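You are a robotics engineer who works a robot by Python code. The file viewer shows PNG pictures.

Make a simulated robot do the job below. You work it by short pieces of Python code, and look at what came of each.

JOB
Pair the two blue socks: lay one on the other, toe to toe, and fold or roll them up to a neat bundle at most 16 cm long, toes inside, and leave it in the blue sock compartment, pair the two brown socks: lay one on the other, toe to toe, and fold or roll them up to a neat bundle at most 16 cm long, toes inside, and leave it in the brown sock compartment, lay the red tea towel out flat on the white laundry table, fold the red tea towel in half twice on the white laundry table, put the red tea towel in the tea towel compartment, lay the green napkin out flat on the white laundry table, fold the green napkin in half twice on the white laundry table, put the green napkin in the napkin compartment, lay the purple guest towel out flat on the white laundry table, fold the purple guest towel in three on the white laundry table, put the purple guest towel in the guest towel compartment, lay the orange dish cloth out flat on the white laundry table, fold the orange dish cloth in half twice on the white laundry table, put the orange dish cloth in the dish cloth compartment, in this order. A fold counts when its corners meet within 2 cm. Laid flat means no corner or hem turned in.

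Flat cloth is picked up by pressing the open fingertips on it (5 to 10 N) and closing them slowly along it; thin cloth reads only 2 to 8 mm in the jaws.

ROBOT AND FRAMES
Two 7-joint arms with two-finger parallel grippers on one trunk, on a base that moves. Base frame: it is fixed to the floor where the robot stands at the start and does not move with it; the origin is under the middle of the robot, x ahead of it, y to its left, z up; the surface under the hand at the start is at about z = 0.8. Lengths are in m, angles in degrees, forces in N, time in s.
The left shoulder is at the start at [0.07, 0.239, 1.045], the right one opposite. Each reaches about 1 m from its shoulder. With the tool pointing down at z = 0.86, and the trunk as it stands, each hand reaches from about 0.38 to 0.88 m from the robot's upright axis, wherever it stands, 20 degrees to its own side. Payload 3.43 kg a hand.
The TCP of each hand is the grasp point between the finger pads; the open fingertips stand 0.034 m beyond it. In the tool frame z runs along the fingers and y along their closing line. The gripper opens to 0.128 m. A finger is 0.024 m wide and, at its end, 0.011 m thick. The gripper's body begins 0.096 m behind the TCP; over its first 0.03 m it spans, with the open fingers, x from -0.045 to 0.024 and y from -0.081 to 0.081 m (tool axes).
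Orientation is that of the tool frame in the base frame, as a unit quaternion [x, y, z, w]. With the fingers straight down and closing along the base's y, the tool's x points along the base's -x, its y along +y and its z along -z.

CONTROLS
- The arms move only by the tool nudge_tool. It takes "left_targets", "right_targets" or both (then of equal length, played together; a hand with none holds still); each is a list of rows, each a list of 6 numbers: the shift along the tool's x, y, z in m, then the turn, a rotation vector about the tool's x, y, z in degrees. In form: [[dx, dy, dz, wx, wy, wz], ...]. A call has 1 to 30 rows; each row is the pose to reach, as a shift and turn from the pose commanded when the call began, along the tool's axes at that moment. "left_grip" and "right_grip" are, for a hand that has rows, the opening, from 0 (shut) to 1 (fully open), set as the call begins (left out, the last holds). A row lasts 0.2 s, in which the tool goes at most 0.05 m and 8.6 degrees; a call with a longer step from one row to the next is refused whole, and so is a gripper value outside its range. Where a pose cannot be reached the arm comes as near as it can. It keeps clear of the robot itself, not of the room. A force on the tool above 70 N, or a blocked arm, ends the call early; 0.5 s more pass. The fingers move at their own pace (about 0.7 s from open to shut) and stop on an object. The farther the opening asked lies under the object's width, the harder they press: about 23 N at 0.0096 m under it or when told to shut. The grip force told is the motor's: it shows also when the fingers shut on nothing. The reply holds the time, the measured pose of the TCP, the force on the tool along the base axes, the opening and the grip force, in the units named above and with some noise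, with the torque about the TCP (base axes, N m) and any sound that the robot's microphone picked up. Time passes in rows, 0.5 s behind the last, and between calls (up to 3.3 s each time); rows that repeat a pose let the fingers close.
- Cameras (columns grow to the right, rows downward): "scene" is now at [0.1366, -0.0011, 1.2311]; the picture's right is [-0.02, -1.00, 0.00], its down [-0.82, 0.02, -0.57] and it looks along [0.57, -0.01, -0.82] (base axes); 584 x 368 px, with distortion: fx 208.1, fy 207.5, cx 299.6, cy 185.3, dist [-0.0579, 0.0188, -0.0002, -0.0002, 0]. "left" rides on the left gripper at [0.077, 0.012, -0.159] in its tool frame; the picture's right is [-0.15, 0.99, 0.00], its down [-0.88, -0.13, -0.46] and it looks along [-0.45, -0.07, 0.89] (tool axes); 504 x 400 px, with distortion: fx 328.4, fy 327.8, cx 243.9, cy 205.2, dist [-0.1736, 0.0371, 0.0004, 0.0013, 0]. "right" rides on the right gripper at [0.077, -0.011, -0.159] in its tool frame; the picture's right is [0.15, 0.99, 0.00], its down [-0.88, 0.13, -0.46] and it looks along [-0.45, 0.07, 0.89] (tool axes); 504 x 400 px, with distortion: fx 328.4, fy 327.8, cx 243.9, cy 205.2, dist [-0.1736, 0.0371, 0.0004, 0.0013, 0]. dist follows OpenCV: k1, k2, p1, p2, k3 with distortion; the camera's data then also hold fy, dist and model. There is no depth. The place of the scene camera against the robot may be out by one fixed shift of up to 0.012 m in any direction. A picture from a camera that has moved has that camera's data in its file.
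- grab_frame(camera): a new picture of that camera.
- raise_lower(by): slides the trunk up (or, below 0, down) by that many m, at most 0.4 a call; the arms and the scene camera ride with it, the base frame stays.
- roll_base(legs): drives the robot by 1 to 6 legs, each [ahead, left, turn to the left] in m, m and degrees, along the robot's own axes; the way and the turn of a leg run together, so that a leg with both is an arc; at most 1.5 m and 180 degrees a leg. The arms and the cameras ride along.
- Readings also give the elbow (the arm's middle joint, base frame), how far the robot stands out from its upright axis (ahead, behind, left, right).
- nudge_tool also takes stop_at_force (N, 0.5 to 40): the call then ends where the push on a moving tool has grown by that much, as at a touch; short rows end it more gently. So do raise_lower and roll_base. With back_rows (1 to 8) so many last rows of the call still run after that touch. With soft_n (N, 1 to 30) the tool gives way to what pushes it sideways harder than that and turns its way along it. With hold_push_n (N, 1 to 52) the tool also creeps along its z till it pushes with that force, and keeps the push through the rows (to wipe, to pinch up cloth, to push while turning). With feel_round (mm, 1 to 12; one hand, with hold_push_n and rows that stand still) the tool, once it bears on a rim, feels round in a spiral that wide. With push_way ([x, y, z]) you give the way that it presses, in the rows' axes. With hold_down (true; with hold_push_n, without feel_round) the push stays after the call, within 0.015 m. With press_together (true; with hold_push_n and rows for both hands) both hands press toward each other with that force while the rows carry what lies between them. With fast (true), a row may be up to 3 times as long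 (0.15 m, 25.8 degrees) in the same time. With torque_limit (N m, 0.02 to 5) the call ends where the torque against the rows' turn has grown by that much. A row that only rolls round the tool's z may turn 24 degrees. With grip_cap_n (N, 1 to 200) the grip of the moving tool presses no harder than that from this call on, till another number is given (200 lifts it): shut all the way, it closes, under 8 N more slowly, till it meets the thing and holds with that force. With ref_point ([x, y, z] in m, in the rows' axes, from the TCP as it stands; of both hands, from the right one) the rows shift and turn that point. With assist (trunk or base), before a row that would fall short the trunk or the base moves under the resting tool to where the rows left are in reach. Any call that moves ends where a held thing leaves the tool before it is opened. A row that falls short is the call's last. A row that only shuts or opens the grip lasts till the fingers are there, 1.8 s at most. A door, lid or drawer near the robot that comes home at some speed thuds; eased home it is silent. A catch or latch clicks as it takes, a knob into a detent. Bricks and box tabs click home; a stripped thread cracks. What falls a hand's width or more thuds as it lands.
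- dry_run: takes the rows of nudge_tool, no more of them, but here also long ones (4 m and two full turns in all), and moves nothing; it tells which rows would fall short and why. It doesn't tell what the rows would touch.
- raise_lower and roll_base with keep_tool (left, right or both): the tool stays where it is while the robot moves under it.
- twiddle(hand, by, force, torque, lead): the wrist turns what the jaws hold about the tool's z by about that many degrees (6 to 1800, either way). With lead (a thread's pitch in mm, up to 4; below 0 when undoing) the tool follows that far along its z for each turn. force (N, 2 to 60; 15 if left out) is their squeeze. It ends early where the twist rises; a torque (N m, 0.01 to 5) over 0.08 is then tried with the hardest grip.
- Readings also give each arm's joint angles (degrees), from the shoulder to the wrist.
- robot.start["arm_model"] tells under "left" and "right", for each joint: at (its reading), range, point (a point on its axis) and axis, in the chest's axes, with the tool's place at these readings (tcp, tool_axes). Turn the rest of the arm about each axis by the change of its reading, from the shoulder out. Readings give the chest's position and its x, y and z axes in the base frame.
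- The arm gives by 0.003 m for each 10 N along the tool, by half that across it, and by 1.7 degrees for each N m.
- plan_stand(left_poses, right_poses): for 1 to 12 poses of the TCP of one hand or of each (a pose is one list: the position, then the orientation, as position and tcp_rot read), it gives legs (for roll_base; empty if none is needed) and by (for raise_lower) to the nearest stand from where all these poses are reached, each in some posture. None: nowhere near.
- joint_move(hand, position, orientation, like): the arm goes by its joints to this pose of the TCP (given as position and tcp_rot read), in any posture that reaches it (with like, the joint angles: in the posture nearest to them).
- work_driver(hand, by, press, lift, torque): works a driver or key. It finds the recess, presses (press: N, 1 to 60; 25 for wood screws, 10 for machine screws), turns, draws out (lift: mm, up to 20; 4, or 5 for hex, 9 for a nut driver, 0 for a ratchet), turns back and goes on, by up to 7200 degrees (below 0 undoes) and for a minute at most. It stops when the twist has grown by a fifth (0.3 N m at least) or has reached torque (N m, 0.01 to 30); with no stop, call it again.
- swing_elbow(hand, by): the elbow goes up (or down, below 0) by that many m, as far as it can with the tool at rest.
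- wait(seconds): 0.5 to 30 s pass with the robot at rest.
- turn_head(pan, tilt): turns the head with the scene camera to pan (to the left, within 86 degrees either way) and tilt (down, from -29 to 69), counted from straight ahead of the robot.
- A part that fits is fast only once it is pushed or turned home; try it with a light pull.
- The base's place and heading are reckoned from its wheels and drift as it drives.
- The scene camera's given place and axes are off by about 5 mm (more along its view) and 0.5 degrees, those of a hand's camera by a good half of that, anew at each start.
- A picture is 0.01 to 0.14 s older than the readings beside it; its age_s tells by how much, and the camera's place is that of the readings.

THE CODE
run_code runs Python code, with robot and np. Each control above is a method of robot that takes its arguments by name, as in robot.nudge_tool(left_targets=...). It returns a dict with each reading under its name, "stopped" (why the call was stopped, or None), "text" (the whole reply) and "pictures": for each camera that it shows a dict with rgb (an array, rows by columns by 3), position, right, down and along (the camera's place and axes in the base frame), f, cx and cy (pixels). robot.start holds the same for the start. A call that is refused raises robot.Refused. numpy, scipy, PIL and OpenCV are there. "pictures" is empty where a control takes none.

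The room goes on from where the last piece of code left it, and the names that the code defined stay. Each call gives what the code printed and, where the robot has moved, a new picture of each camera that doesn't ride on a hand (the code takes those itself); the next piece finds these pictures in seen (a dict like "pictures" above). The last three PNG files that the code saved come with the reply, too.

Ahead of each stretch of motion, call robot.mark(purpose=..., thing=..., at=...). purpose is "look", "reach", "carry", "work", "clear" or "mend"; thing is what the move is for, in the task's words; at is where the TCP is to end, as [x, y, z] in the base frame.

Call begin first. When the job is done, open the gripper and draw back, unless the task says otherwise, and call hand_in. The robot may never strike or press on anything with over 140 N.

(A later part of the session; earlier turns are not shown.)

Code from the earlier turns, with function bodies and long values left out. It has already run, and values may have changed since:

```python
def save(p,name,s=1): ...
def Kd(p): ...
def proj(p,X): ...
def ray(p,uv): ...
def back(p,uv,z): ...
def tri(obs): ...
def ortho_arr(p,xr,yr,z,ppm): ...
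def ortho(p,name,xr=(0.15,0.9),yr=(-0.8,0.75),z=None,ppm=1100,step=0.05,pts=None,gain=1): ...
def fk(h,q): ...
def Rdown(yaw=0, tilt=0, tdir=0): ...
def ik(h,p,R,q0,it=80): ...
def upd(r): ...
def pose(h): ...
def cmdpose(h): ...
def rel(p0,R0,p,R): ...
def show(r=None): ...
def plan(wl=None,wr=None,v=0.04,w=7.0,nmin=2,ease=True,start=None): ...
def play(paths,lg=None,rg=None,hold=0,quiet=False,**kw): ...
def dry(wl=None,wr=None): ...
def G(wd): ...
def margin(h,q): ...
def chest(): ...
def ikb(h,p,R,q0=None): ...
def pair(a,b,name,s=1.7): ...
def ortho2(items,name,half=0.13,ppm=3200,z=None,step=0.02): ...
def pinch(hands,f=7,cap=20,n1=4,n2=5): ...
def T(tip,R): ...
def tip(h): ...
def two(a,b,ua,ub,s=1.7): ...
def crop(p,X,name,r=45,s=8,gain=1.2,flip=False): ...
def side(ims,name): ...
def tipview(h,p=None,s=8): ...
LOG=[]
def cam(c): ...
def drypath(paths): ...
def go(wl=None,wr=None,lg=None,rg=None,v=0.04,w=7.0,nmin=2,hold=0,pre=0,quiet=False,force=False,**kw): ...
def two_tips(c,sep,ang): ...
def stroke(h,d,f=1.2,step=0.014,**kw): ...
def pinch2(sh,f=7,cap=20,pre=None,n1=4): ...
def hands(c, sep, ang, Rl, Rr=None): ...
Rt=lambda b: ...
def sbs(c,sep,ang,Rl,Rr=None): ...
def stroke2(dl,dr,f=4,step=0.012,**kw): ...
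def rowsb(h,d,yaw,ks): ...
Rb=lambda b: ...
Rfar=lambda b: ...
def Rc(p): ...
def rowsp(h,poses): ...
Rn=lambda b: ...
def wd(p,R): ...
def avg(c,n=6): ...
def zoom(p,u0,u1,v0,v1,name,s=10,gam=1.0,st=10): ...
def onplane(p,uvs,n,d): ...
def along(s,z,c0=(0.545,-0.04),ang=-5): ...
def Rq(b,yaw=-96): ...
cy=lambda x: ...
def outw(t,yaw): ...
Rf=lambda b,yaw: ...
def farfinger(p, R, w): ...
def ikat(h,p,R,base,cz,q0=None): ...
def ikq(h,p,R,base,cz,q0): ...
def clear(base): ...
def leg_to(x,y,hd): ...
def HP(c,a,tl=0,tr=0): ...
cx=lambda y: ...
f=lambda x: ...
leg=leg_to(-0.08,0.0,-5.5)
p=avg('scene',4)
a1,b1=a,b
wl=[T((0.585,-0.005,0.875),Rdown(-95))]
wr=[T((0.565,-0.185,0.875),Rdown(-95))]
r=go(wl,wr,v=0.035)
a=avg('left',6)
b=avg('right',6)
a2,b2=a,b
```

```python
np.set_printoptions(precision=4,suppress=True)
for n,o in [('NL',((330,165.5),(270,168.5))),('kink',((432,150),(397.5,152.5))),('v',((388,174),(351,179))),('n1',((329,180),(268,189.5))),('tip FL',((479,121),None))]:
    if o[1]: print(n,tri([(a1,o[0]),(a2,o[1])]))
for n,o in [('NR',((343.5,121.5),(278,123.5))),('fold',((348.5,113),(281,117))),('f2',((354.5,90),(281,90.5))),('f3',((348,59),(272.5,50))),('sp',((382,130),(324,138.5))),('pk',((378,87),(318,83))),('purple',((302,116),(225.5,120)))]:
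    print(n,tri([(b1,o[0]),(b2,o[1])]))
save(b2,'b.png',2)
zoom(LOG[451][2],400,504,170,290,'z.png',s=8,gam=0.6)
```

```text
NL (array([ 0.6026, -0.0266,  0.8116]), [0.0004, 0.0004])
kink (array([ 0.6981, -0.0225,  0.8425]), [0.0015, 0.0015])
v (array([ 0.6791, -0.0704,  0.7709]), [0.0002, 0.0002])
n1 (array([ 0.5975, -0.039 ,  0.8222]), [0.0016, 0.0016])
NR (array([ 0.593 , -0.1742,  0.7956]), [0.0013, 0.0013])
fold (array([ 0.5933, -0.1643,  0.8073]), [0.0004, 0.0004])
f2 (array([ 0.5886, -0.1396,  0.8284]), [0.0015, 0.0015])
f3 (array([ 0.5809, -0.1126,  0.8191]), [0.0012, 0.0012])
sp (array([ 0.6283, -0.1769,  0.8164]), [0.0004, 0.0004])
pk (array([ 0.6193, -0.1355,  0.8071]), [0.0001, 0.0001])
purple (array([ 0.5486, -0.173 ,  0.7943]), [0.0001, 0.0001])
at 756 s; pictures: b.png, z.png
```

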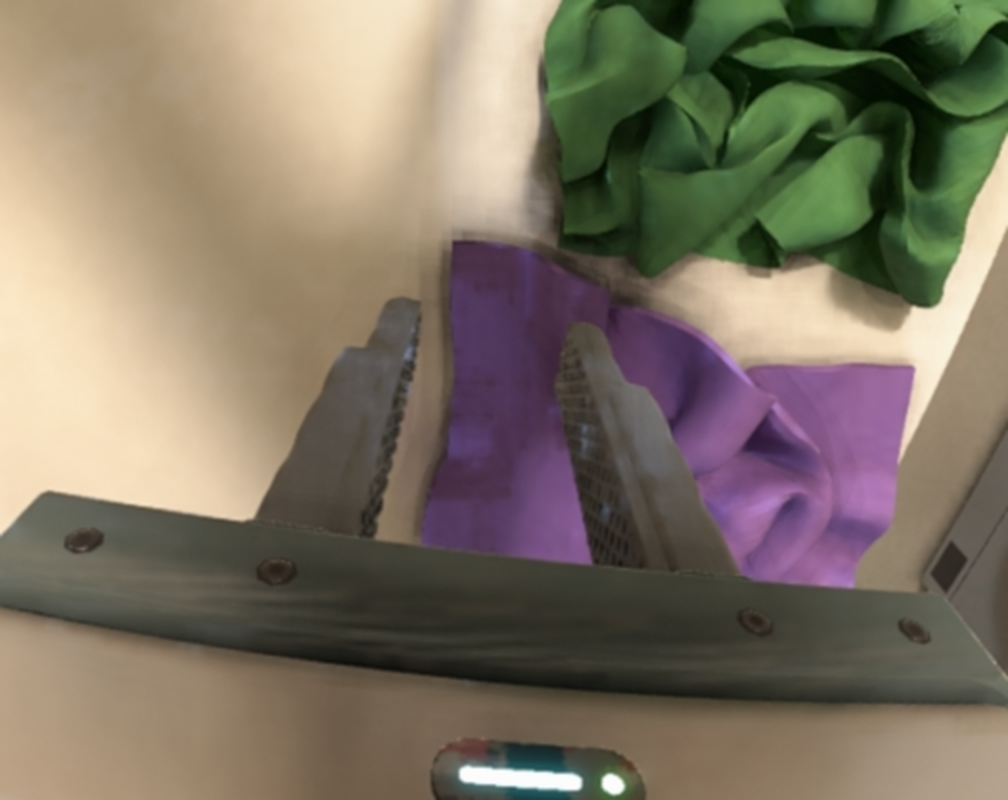

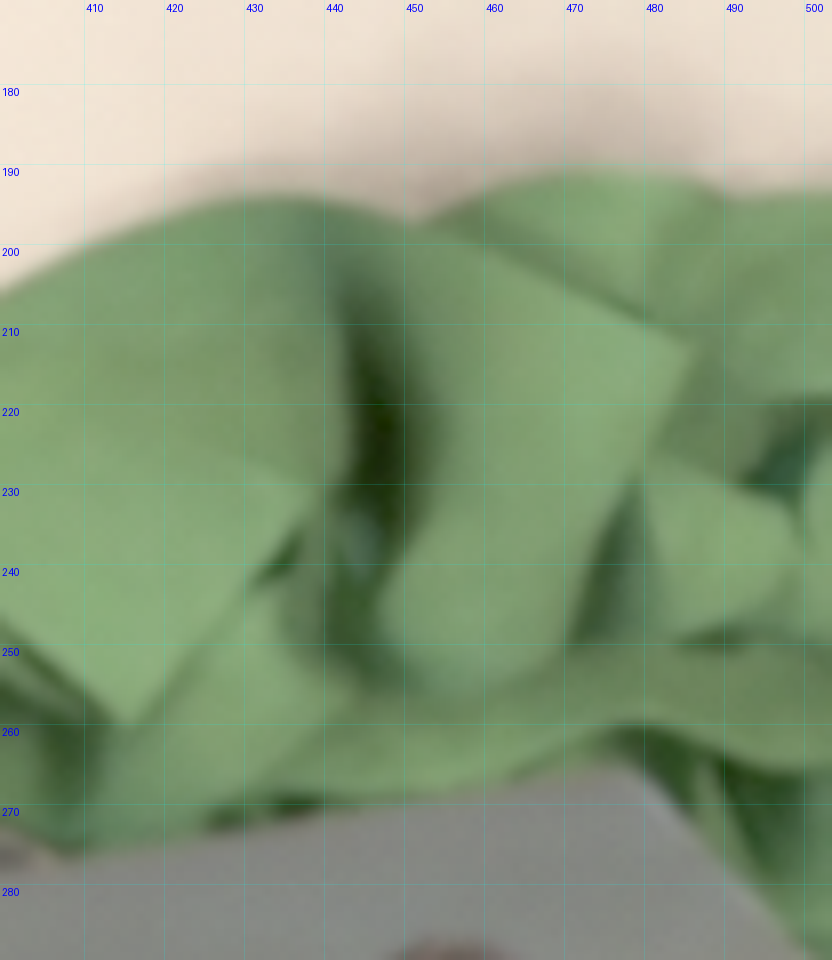

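```python
import dis
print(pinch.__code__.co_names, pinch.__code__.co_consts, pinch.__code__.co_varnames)
def scoop_pose(c,ang,w=0.04,m=0.006,tilt=2,z=0.806,flip=False,lat=0):
    "c corner/hem point, ang inward direction (deg). returns TCP pose"
    d=np.array([np.cos(np.radians(ang)),np.sin(np.radians(ang))]); n=np.array([-d[1],d[0]])
    ctr=np.array(c[:2])+d*(w/2-m)+n*lat
    return T((ctr[0],ctr[1],z),Rdown(ang-90+(180 if flip else 0),tilt,ang))
Pg=scoop_pose((0.6035,-0.027),-10,w=0.04,m=0.007,lat=0.001,z=0.806)
robot.mark(purpose='reach',thing='green napkin',at=list(Pg[0]))
r=go([(Pg[0]+[-0.003,0.002,0.035],Pg[1]),Pg],None,lg=G(0.04),v=0.025)
a=avg('left',3); b=avg('right',3); zoom(a,160,380,80,280,'za.png',s=5,gam=0.6)
```

```text
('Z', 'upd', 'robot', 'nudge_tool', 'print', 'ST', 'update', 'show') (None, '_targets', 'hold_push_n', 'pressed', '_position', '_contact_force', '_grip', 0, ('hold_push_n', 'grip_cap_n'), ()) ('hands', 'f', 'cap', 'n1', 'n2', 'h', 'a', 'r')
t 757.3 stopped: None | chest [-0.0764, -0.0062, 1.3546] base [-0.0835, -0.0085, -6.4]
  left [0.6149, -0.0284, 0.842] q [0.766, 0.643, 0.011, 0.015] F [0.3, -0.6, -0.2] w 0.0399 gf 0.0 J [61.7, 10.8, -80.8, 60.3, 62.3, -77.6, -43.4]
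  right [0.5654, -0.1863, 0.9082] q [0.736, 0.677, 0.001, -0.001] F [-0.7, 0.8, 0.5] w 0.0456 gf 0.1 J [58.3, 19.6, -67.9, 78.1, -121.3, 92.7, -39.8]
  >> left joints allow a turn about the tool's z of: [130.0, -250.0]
at 757 s; pictures: scene, za.png
```

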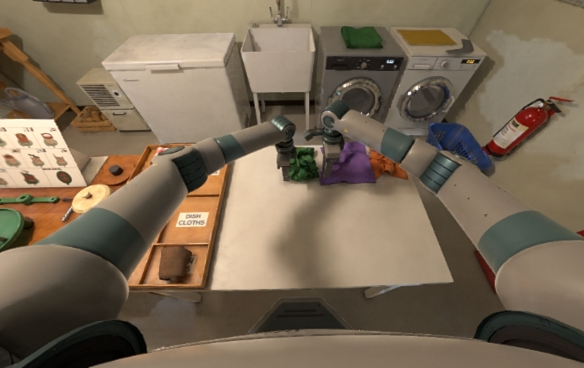

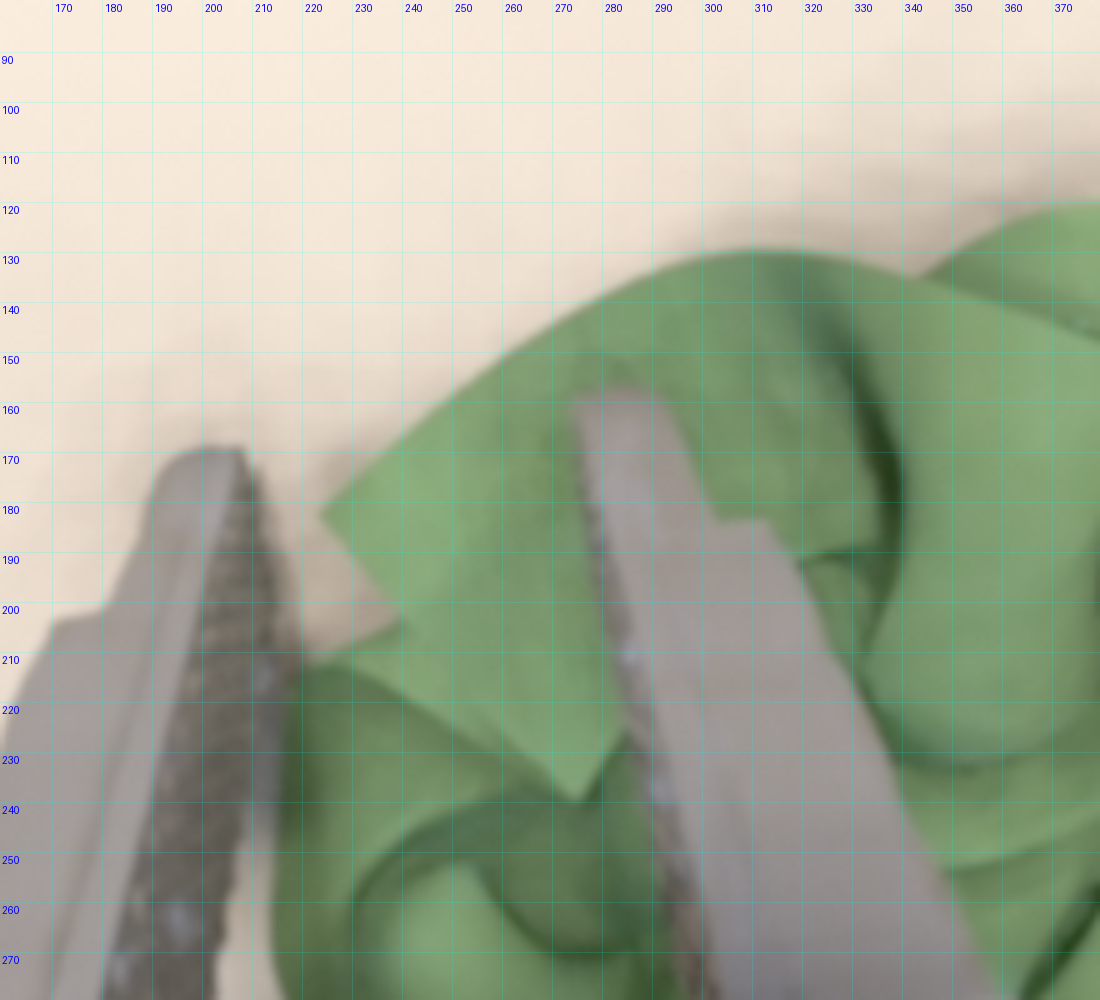

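```python
def grab(hs,dz=0.004,f=6,cap=18,n1=4,n2=5):
    a={h+'_targets':[[0,0,dz,0,0,0]]*n1 for h in hs}
    r=robot.nudge_tool(hold_push_n=f,**a); upd(r)
    print('pressed',[(h,np.round(r[h+'_position'],4).tolist(),r[h+'_contact_force'],r[h+'_torque']) for h in hs])
    a={h+'_targets':[[0,0,0,0,0,0]]*n2 for h in hs}; a.update({h+'_grip':0 for h in hs})
    r=robot.nudge_tool(hold_push_n=f,grip_cap_n=cap,**a); upd(r); show(r); return r
r=grab(['left'],dz=0.006,f=6)
a=avg('left',3); zoom(a,160,380,80,280,'za.png',s=5,gam=0.6)
```

```text
pressed [('left', [0.6147, -0.0287, 0.8354], [-2.3, 1.2, 8.8], [0.05, 0.1, 0.02])]
t 760.5 stopped: None | chest [-0.0774, -0.0061, 1.3549] base [-0.0835, -0.0085, -6.4]
  left [0.6163, -0.0299, 0.8355] q [0.765, 0.644, 0.011, 0.019] F [0.5, 0.6, 5.8] w 0.0019 gf 23.4 J [61.2, 10.4, -80.6, 59.3, 61.9, -76.7, -44.0]
  right [0.5651, -0.1862, 0.9085] q [0.736, 0.677, 0.001, -0.001] F [0.5, -0.5, -0.2] w 0.0456 gf 0.1 J [58.3, 19.6, -67.9, 78.0, -121.3, 92.7, -39.9]
  >> left joints allow a turn about the tool's z of: [130.0, -250.0]
at 761 s; pictures: scene, za.png
```

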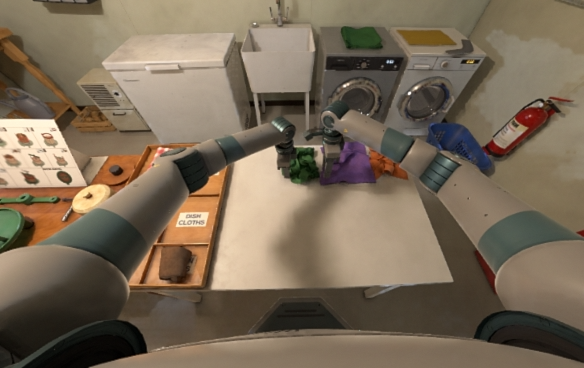

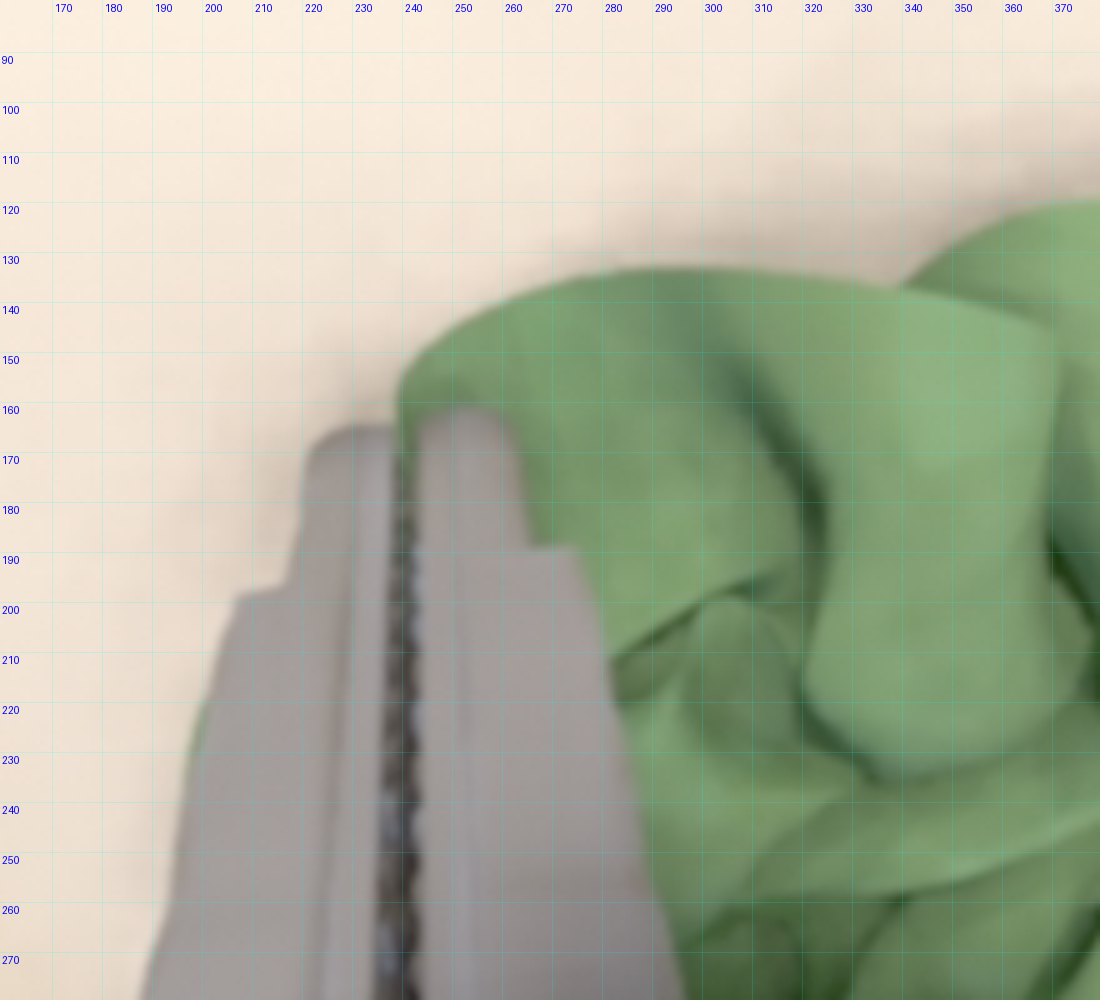

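```python
robot.mark(purpose='work',thing='green napkin',at=[0.53,0.11,0.87])
wl=[T((0.605,-0.01,0.825),Rdown(-106,4,-15)),T((0.535,0.115,0.84),Rdown(-125,10,-45))]
r=go(wl,None,v=0.025)
a=avg('left',3); b=avg('right',3); p=avg('scene',3)
pair(a,b,'hands.png'); zoom(p,230,360,130,210,'z.png',s=9,gam=0.7)
```

```text
t 763.2 stopped: None | chest [-0.078, -0.0052, 1.3556] base [-0.0835, -0.0085, -6.4]
  left [0.5305, 0.1215, 0.8741] q [0.884, 0.46, 0.025, 0.079] F [0.1, 0.7, 0.1] w 0.0018 gf 23.0 J [57.9, 39.9, -81.7, 99.7, 59.9, -72.7, -57.9]
  right [0.5643, -0.1852, 0.9095] q [0.736, 0.677, 0.001, -0.001] F [0.3, 0.8, 0.9] w 0.0456 gf 0.0 J [58.4, 19.5, -67.9, 77.9, -121.3, 92.7, -39.9]
  >> left joints allow a turn about the tool's z of: [120.0, -290.0]
at 763 s; pictures: scene, hands.png, z.png
```

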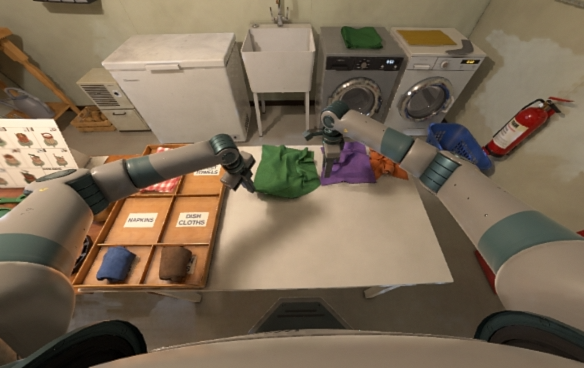

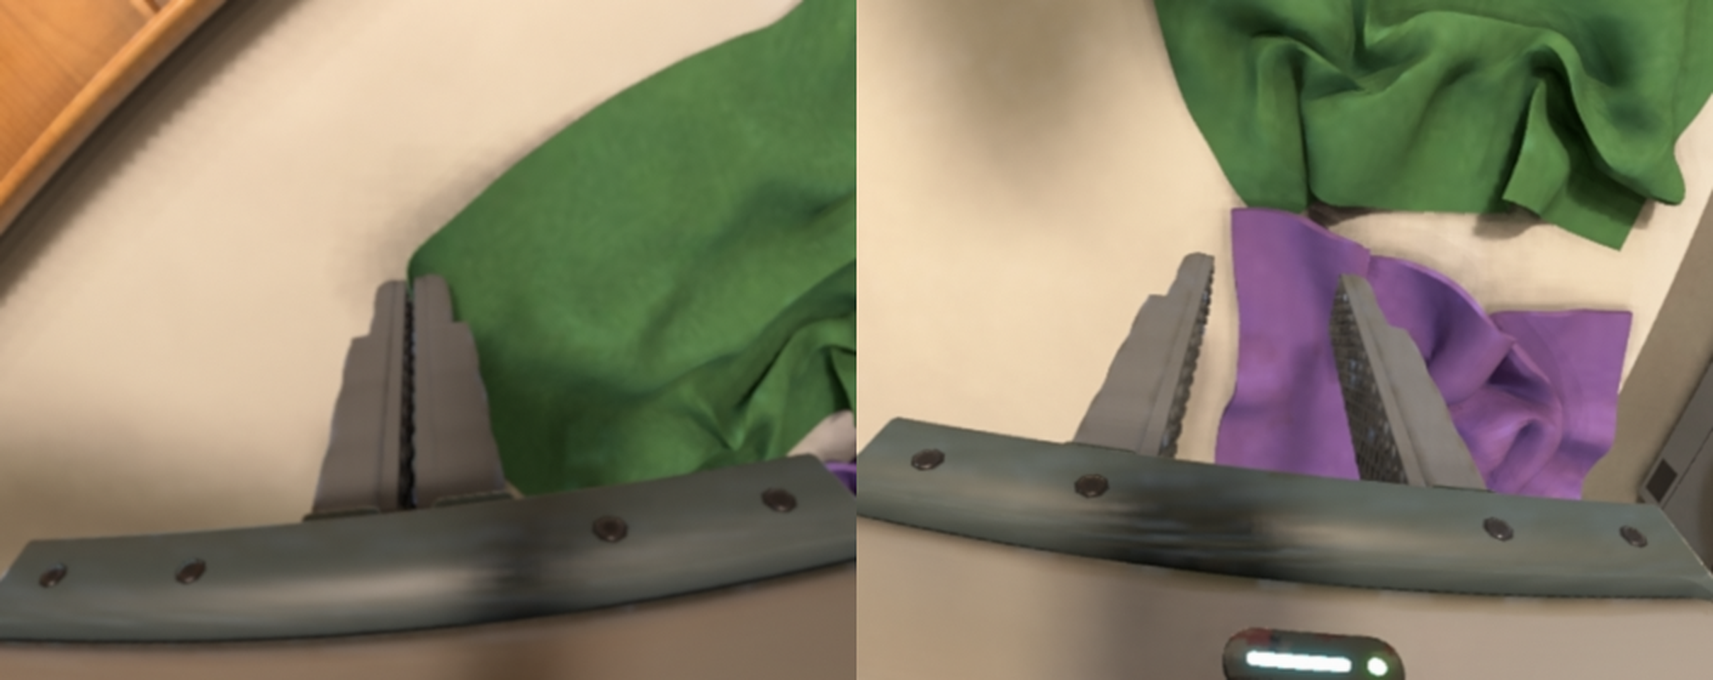

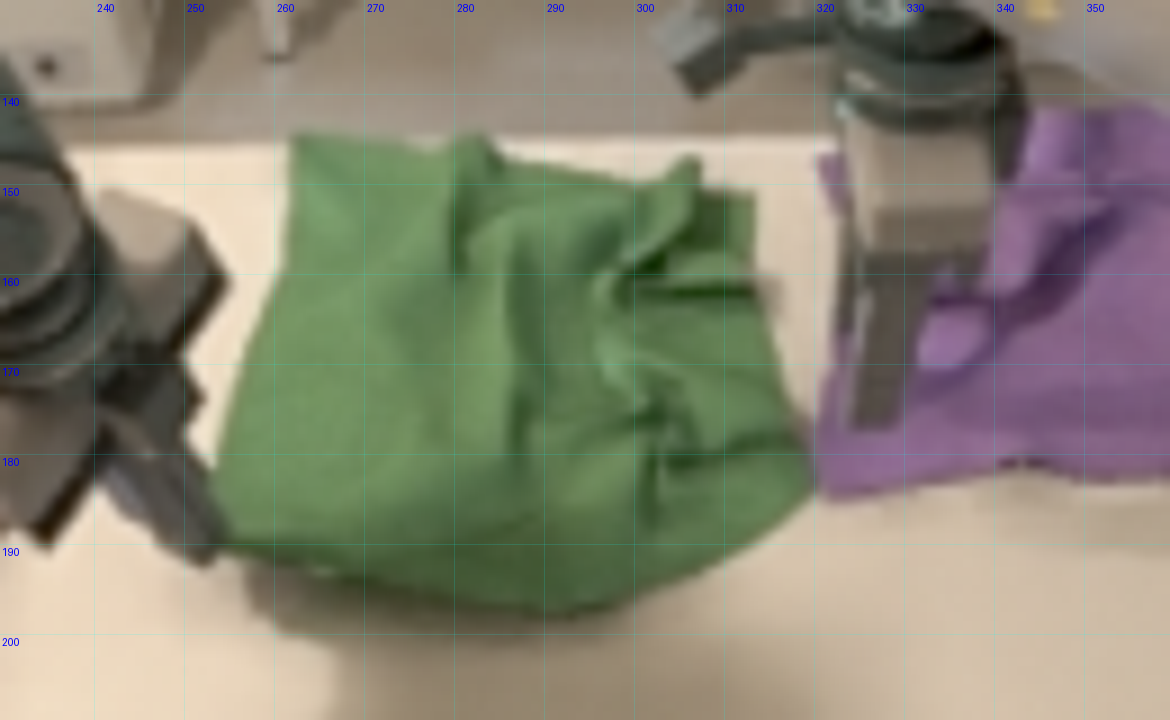

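```python
print(back(b,[(227,122),(265,122),(450,146)],0.802))
zoom(b,180,330,60,170,'zb0.png',s=7,gam=0.6)
wl=[T((0.41,0.155,0.845),Rdown(-130,15,-45))]
robot.mark(purpose='work',thing='green napkin',at=list(wl[-1][0]))
r=go(wl,None,v=0.025)
a=avg('left',3); b=avg('right',4); p=avg('scene',3)
pair(a,b,'hands.png'); ortho(p,'o.png',xr=(0.3,0.85),yr=(-0.3,0.25),z=0.803,ppm=1700,step=0.05,gain=1.2)
```

```text
[[ 0.5502 -0.1708  0.802 ]
 [ 0.5813 -0.1688  0.802 ]
 [ 0.7507 -0.175   0.802 ]]
t 765.1 stopped: None | chest [-0.0782, -0.0045, 1.3528] base [-0.0835, -0.0085, -6.4]
  left [0.403, 0.1609, 0.8784] q [0.898, 0.421, 0.043, 0.121] F [0.4, 0.4, 0.3] w 0.0018 gf 22.5 J [50.4, 53.3, -84.6, 124.4, 46.5, -69.6, -48.5]
  right [0.5644, -0.1852, 0.9094] q [0.736, 0.677, 0.001, -0.001] F [0.8, 0.2, -0.2] w 0.0456 gf 0.0 J [58.4, 19.5, -67.9, 77.8, -121.2, 92.7, -40.0]
  >> left joints allow a turn about the tool's z of: [160.0, -290.0]
at 765 s; pictures: scene, zb0.png, hands.png, o.png
```

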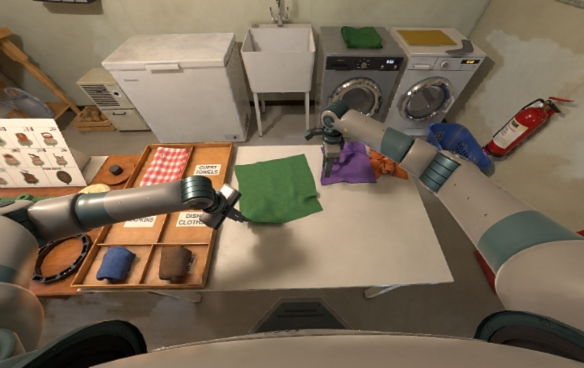

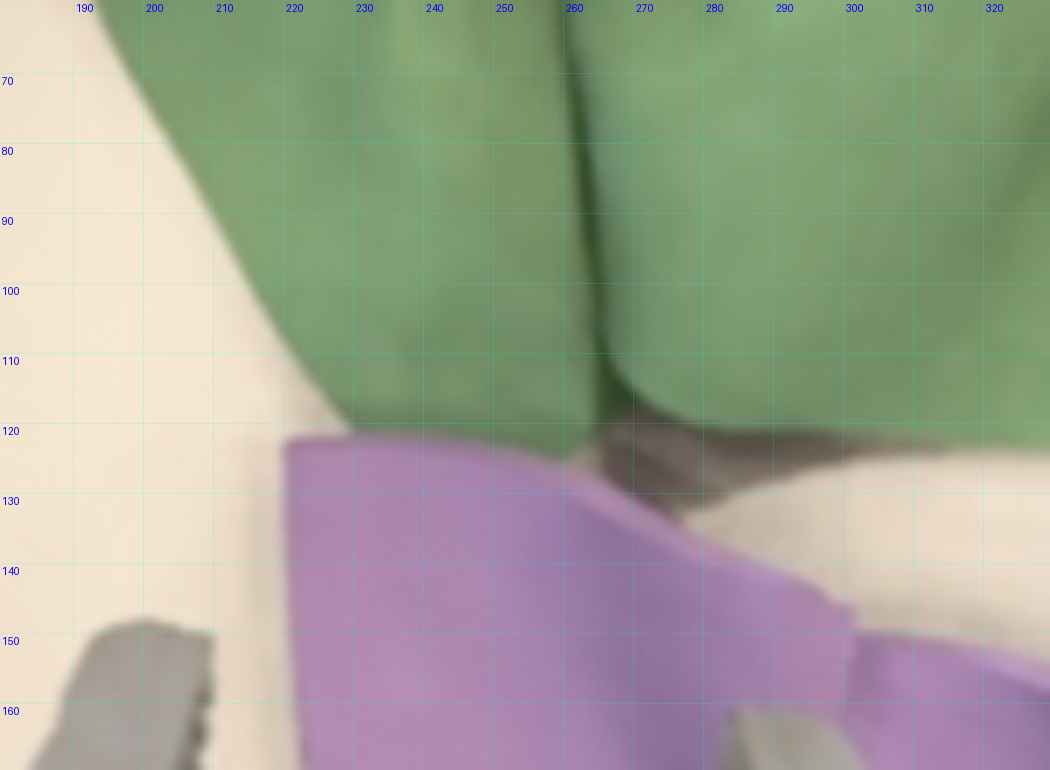

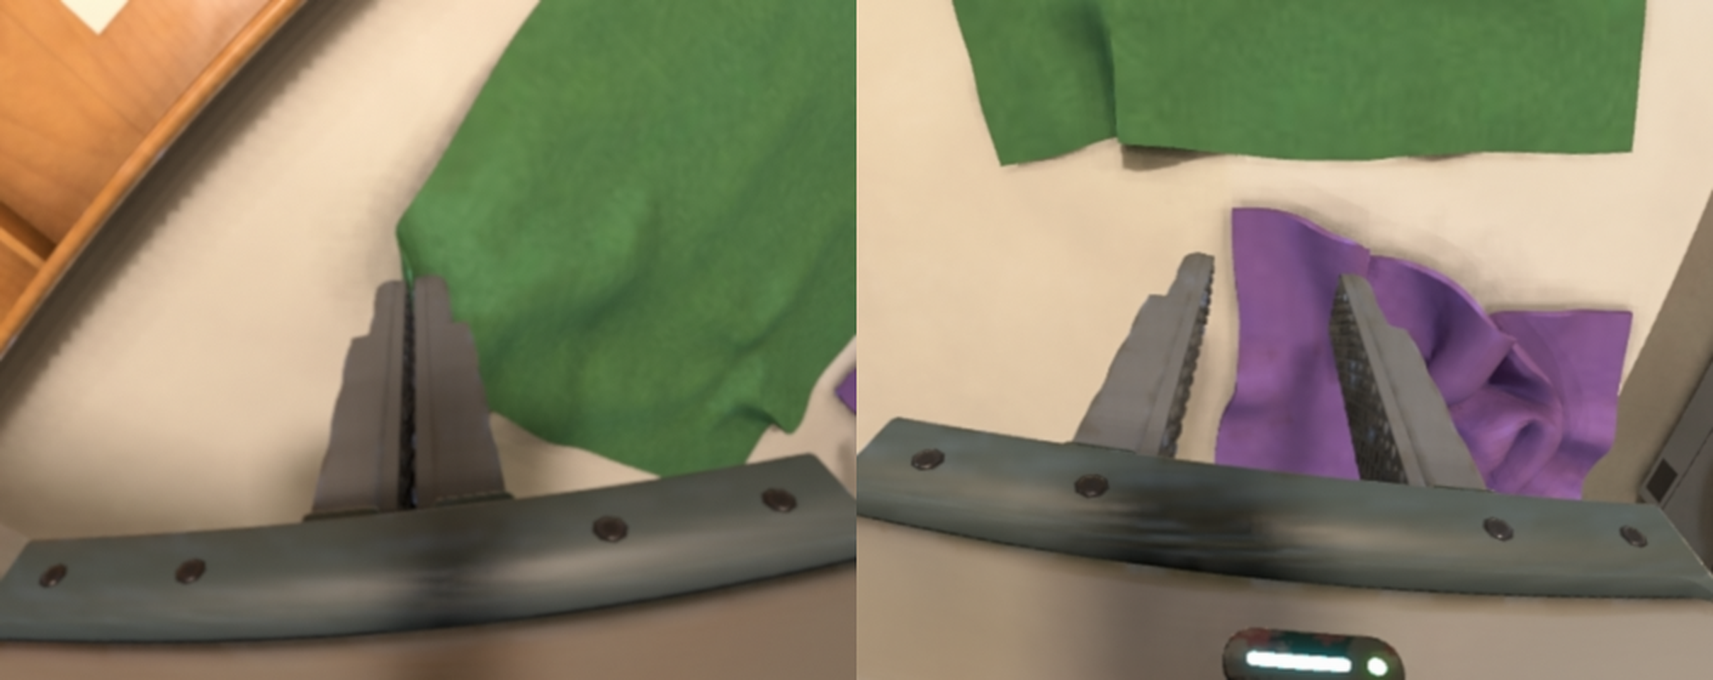

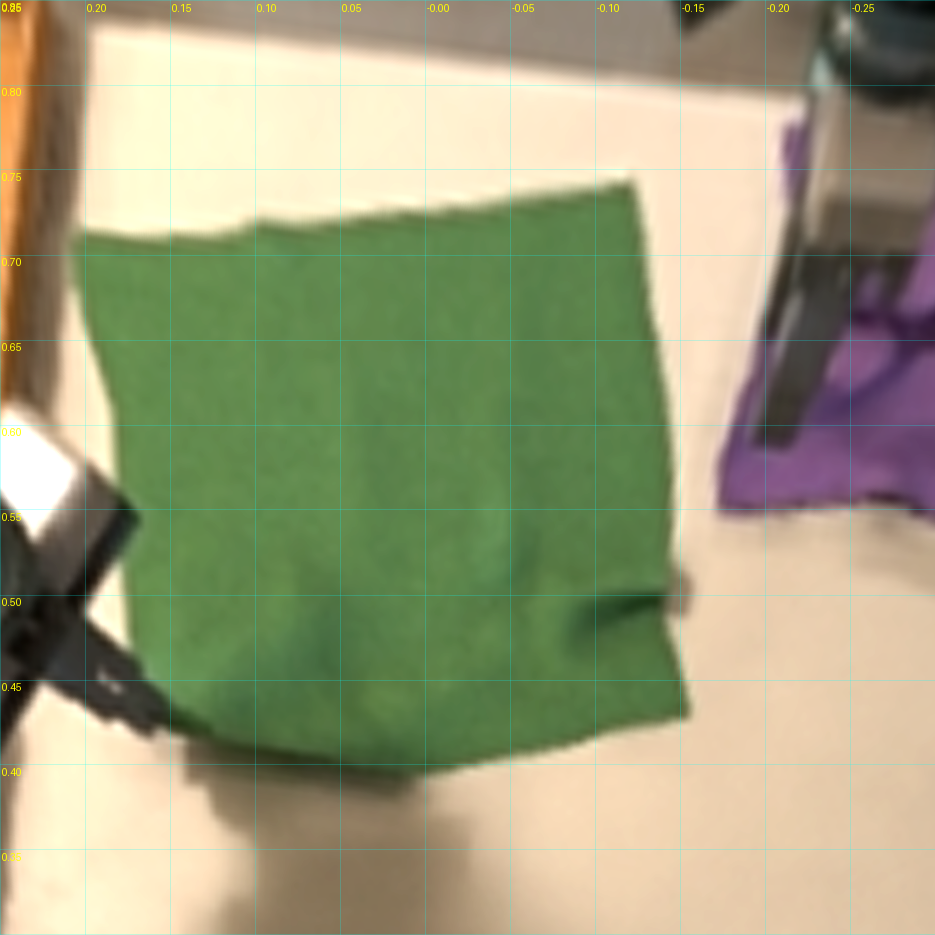

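```python
c=back(b,[((1001-857)/1.7,166/1.7),((1632-857)/1.7,152/1.7),((952-857)/1.7,2),((1117-857)/1.7,137/1.7)],0.801); print(c)
P1=T((0.449,-0.126,0.805),Rdown(-92))
robot.mark(purpose='reach',thing='green napkin',at=list(P1[0]))
r=go(None,[(P1[0]+[0.01,-0.005,0.035],P1[1]),P1],rg=G(0.004),v=0.035)
r=robot.nudge_tool(right_targets=[[0,0,0.004,0,0,0]]*4,hold_push_n=4.5); upd(r); show(r)
b=avg('right',2); save(b,'b.png',2)
```

```text
[[ 0.4299 -0.1547  0.801 ]
 [ 0.7415 -0.1252  0.801 ]
 [ 0.4115 -0.0786  0.801 ]
 [ 0.4894 -0.1399  0.801 ]]
t 767.2 stopped: None | chest [-0.079, -0.004, 1.355] base [-0.0835, -0.0085, -6.4]
  left [0.4026, 0.1608, 0.8781] q [0.898, 0.42, 0.046, 0.123] F [0.3, -0.2, -0.2] w 0.0018 gf 22.9 J [50.1, 53.3, -84.6, 124.4, 45.8, -69.3, -48.4]
  right [0.4493, -0.1246, 0.839] q [0.72, 0.694, 0.0, 0.001] F [-0.5, -0.5, -0.3] w 0.004 gf 0.0 J [48.1, 20.5, -73.4, 93.8, -129.0, 91.8, -27.6]
  >> right joints allow a turn about the tool's z of: [230.0, -160.0]
t 768.2 stopped: None | chest [-0.0795, -0.0045, 1.3556] base [-0.0836, -0.0085, -6.4]
  left [0.4025, 0.1609, 0.8779] q [0.898, 0.42, 0.046, 0.123] F [-0.3, -0.8, 0.0] w 0.0018 gf 22.8 J [50.1, 53.2, -84.7, 124.3, 45.8, -69.3, -48.4]
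  right [0.4494, -0.1254, 0.8349] q [0.72, 0.694, -0.001, 0.001] F [-1.4, -1.4, 5.8] w 0.004 gf 0.0 J [48.0, 20.3, -73.5, 93.3, -129.1, 91.4, -27.8]
  >> right joints allow a turn about the tool's z of: [230.0, -160.0]
at 768 s; pictures: scene, b.png
```

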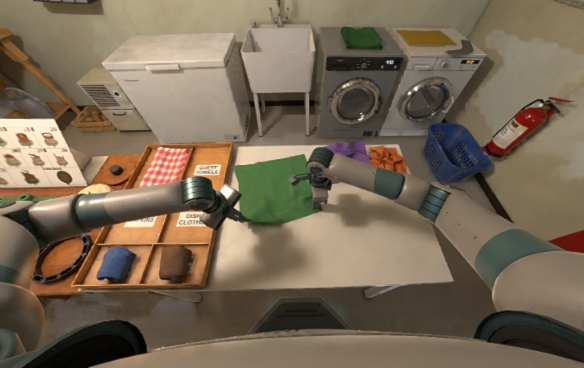

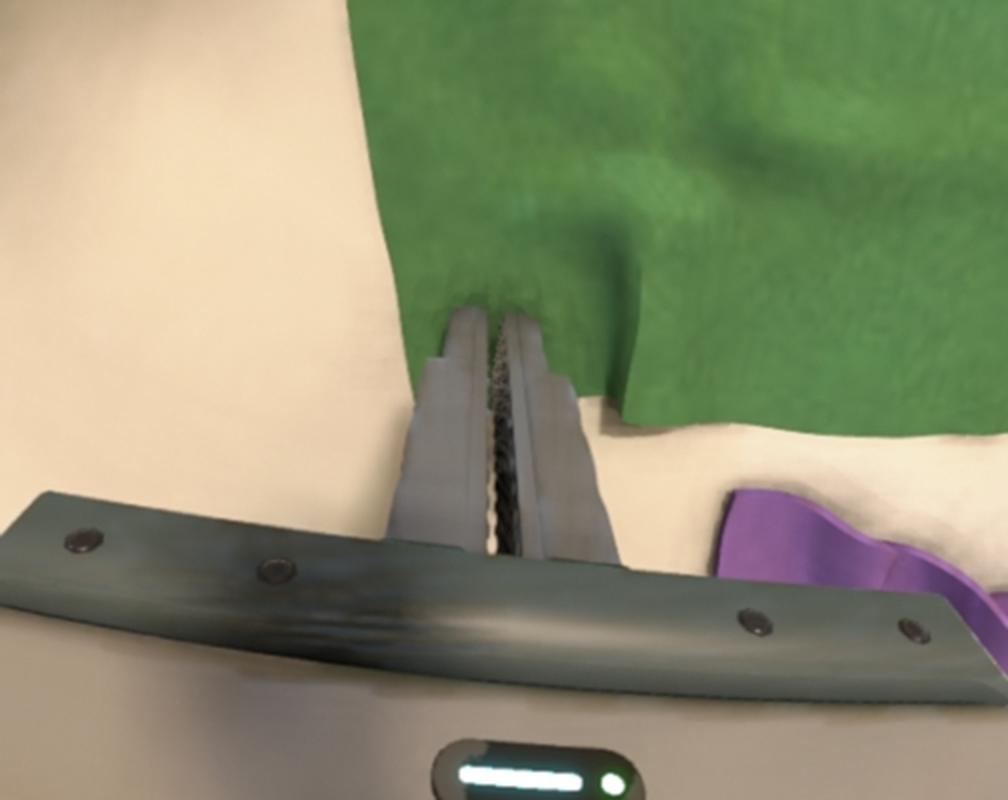

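```python
pr,Rr=cmdpose('right')
wr=[(np.array([0.287,-0.121,pr[2]+0.0004]),Rr)]
wl=[T((0.277,0.161,0.828),Rdown(-135,0,0))]
robot.mark(purpose='work',thing='green napkin',at=list(wr[-1][0]))
r=go(wl,wr,v=0.022)
a=avg('left',3); b=avg('right',3); p=avg('scene',3)
pair(a,b,'hands.png'); ortho(p,'o.png',xr=(0.18,0.7),yr=(-0.25,0.27),z=0.803,ppm=1700,step=0.05,gain=1.2)
```

```text
t 770.6 stopped: None | chest [-0.0797, -0.0048, 1.3557] base [-0.0835, -0.0085, -6.4]
  left [0.2788, 0.1598, 0.8632] q [0.924, 0.382, -0.001, -0.002] F [0.2, -0.2, -0.6] w 0.0018 gf 22.8 J [47.1, 48.3, -90.7, 133.5, 46.7, -86.4, -41.8]
  right [0.2869, -0.1224, 0.8348] q [0.72, 0.694, 0.0, 0.002] F [1.4, 0.0, 3.5] w 0.0041 gf 0.1 J [37.9, 27.2, -78.3, 119.5, -137.4, 98.6, -10.8]
  >> left joints allow a turn about the tool's z of: [160.0, -250.0] / right joints allow a turn about the tool's z of: [210.0, -210.0]
at 771 s; pictures: scene, hands.png, o.png
```

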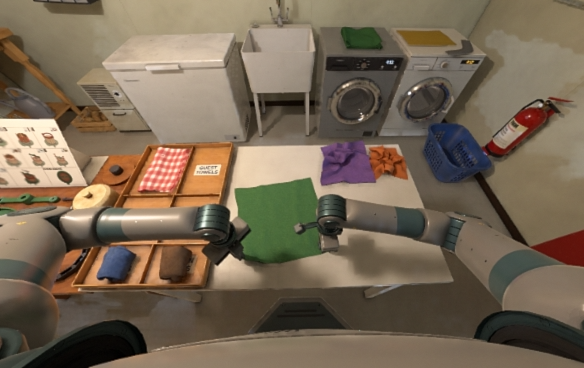

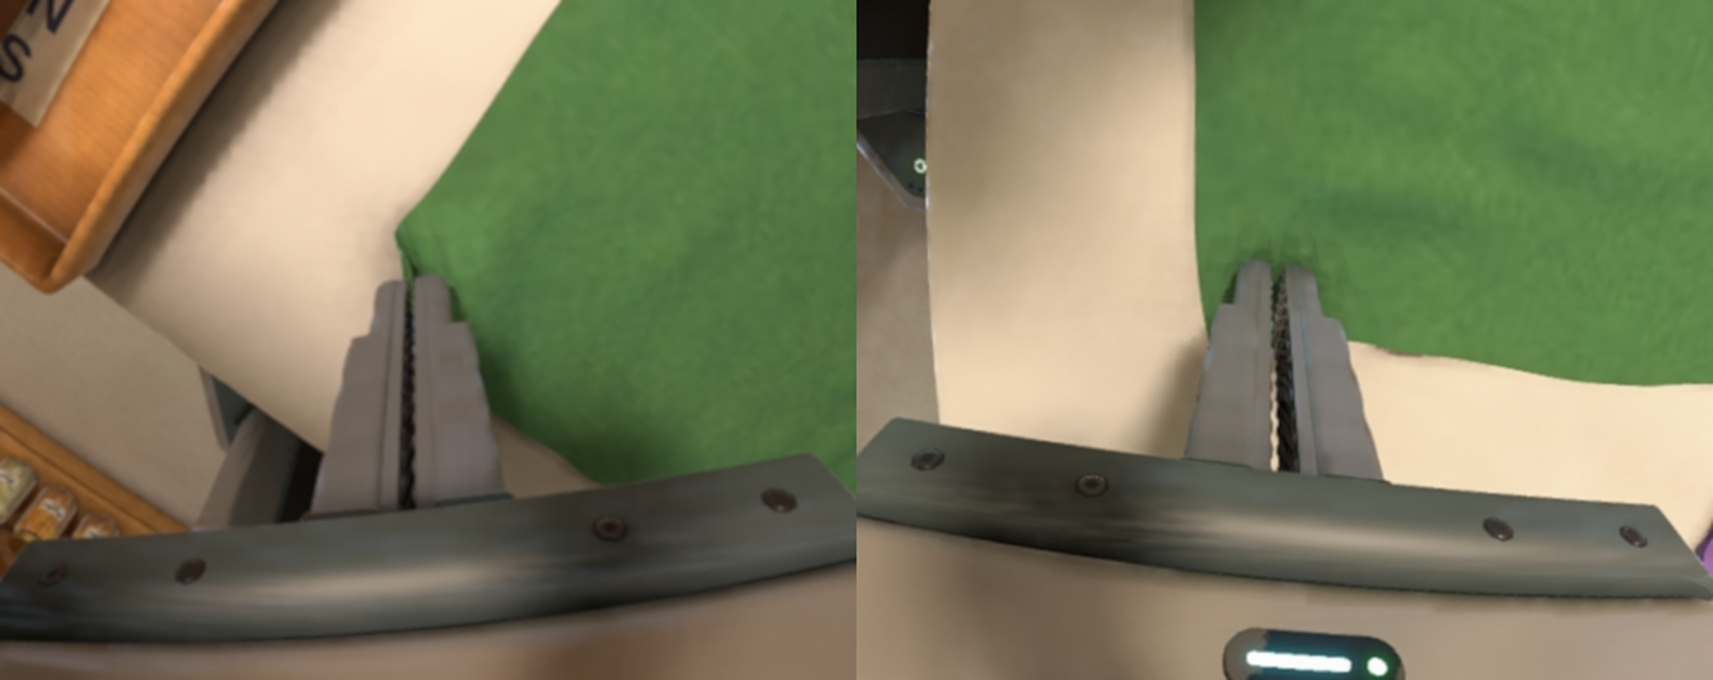

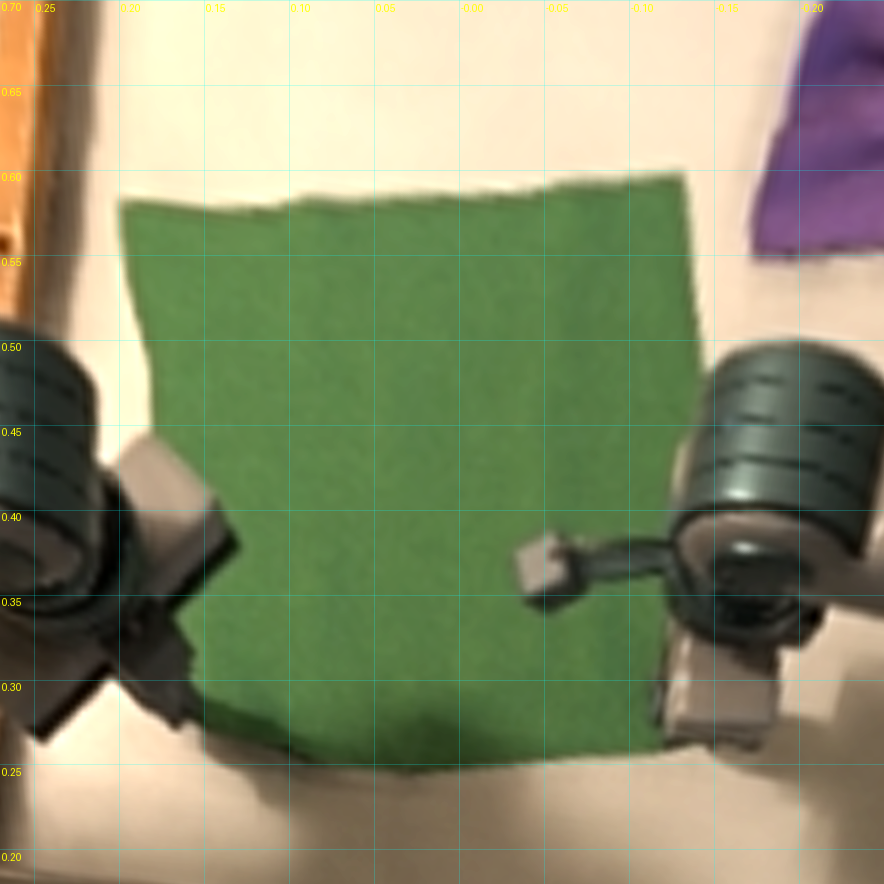

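```python
r=go([T((0.266,0.16,0.823),Rdown(-135,6,135))],None,v=0.02,quiet=True)
robot.mark(purpose='clear',thing='green napkin',at=[0.27,0.16,0.92])
pr,Rr=cmdpose('right')
r=go([T((0.266,0.16,0.826),Rdown(-135,6,135)),T((0.268,0.158,0.875),Rdown(-130,3,135))],[(pr+[0,0,0.004],Rr),(pr+[0.01,0,0.07],Rr)],lg=G(0.055),v=0.025,pre=2)
a=avg('left',3); b=avg('right',3); p=avg('scene',3)
pair(a,b,'hands.png')
```

```text
t 774.1 stopped: None | chest [-0.0803, -0.005, 1.3541] base [-0.0835, -0.0085, -6.4]
  left [0.2681, 0.1547, 0.9112] q [0.907, 0.42, -0.011, -0.028] F [0.0, 0.0, -0.4] w 0.0546 gf 0.2 J [51.2, 46.6, -88.5, 138.6, 54.9, -94.0, -32.7]
  right [0.2977, -0.1225, 0.903] q [0.719, 0.695, -0.001, 0.002] F [0.2, -0.5, -0.2] w 0.004 gf 0.1 J [48.2, 27.3, -80.7, 125.4, -127.1, 101.4, -3.3]
  >> left joints allow a turn about the tool's z of: [170.0, -220.0] / right joints allow a turn about the tool's z of: [190.0, -200.0]
at 774 s; pictures: scene, hands.png
```

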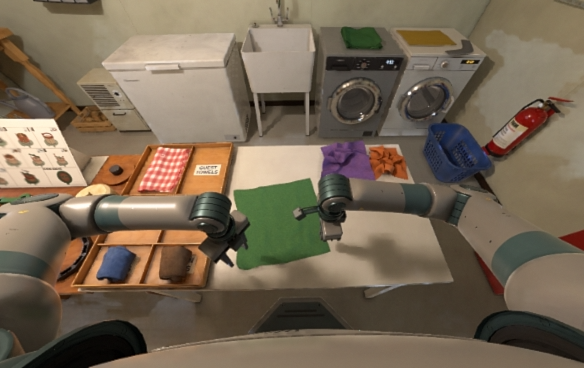

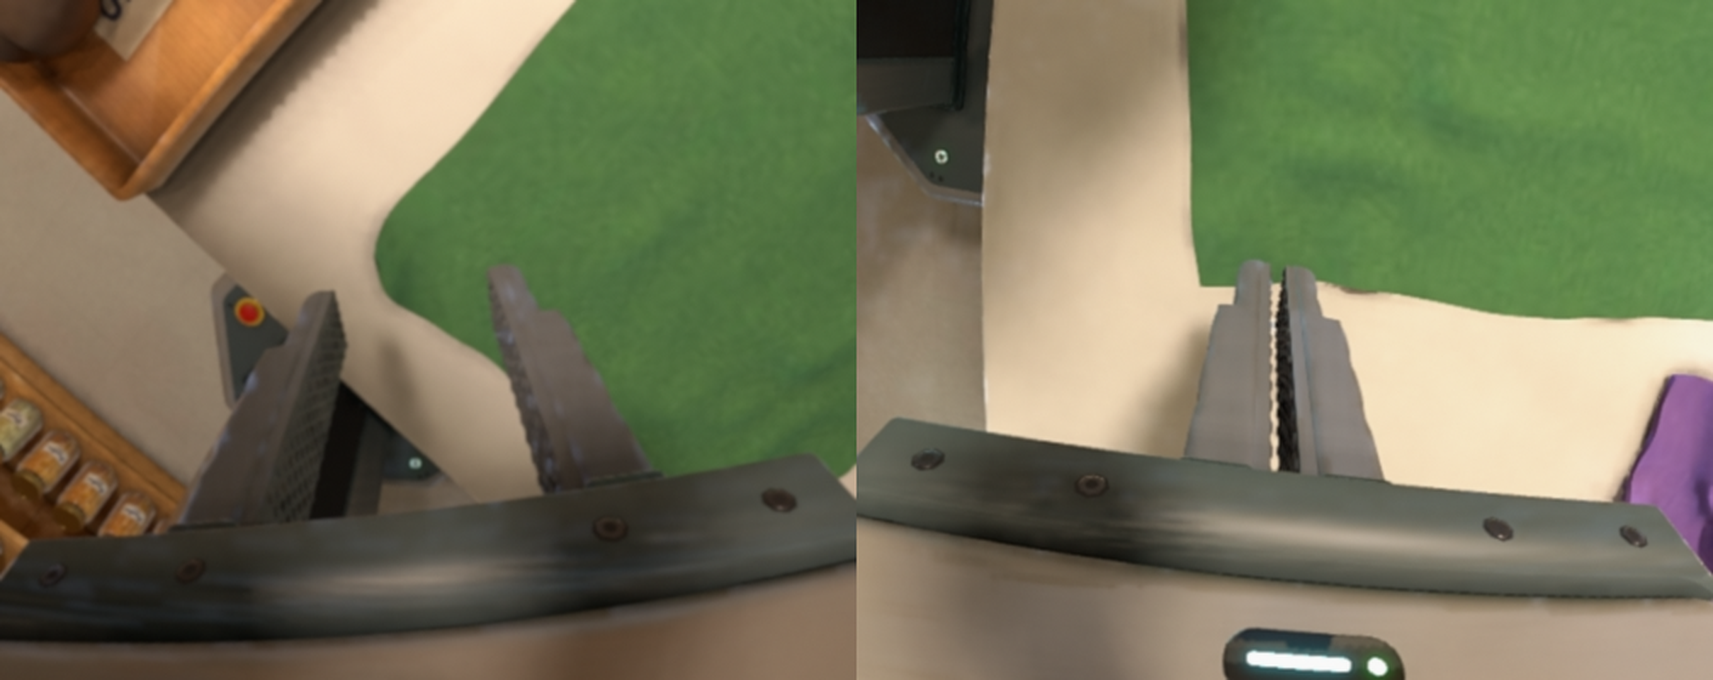

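```python
a=avg('left',8); p=avg('scene',8); a3=a
zoom(a,190,310,90,220,'za.png',s=8,gam=0.7)
zoom(p,225,275,245,285,'zp.png',s=20,gam=0.7)
ortho(a,'oa.png',xr=(0.20,0.36),yr=(0.06,0.22),z=0.803,ppm=5000,step=0.01)
```

```text
at 774 s; pictures: za.png, zp.png, oa.png
```

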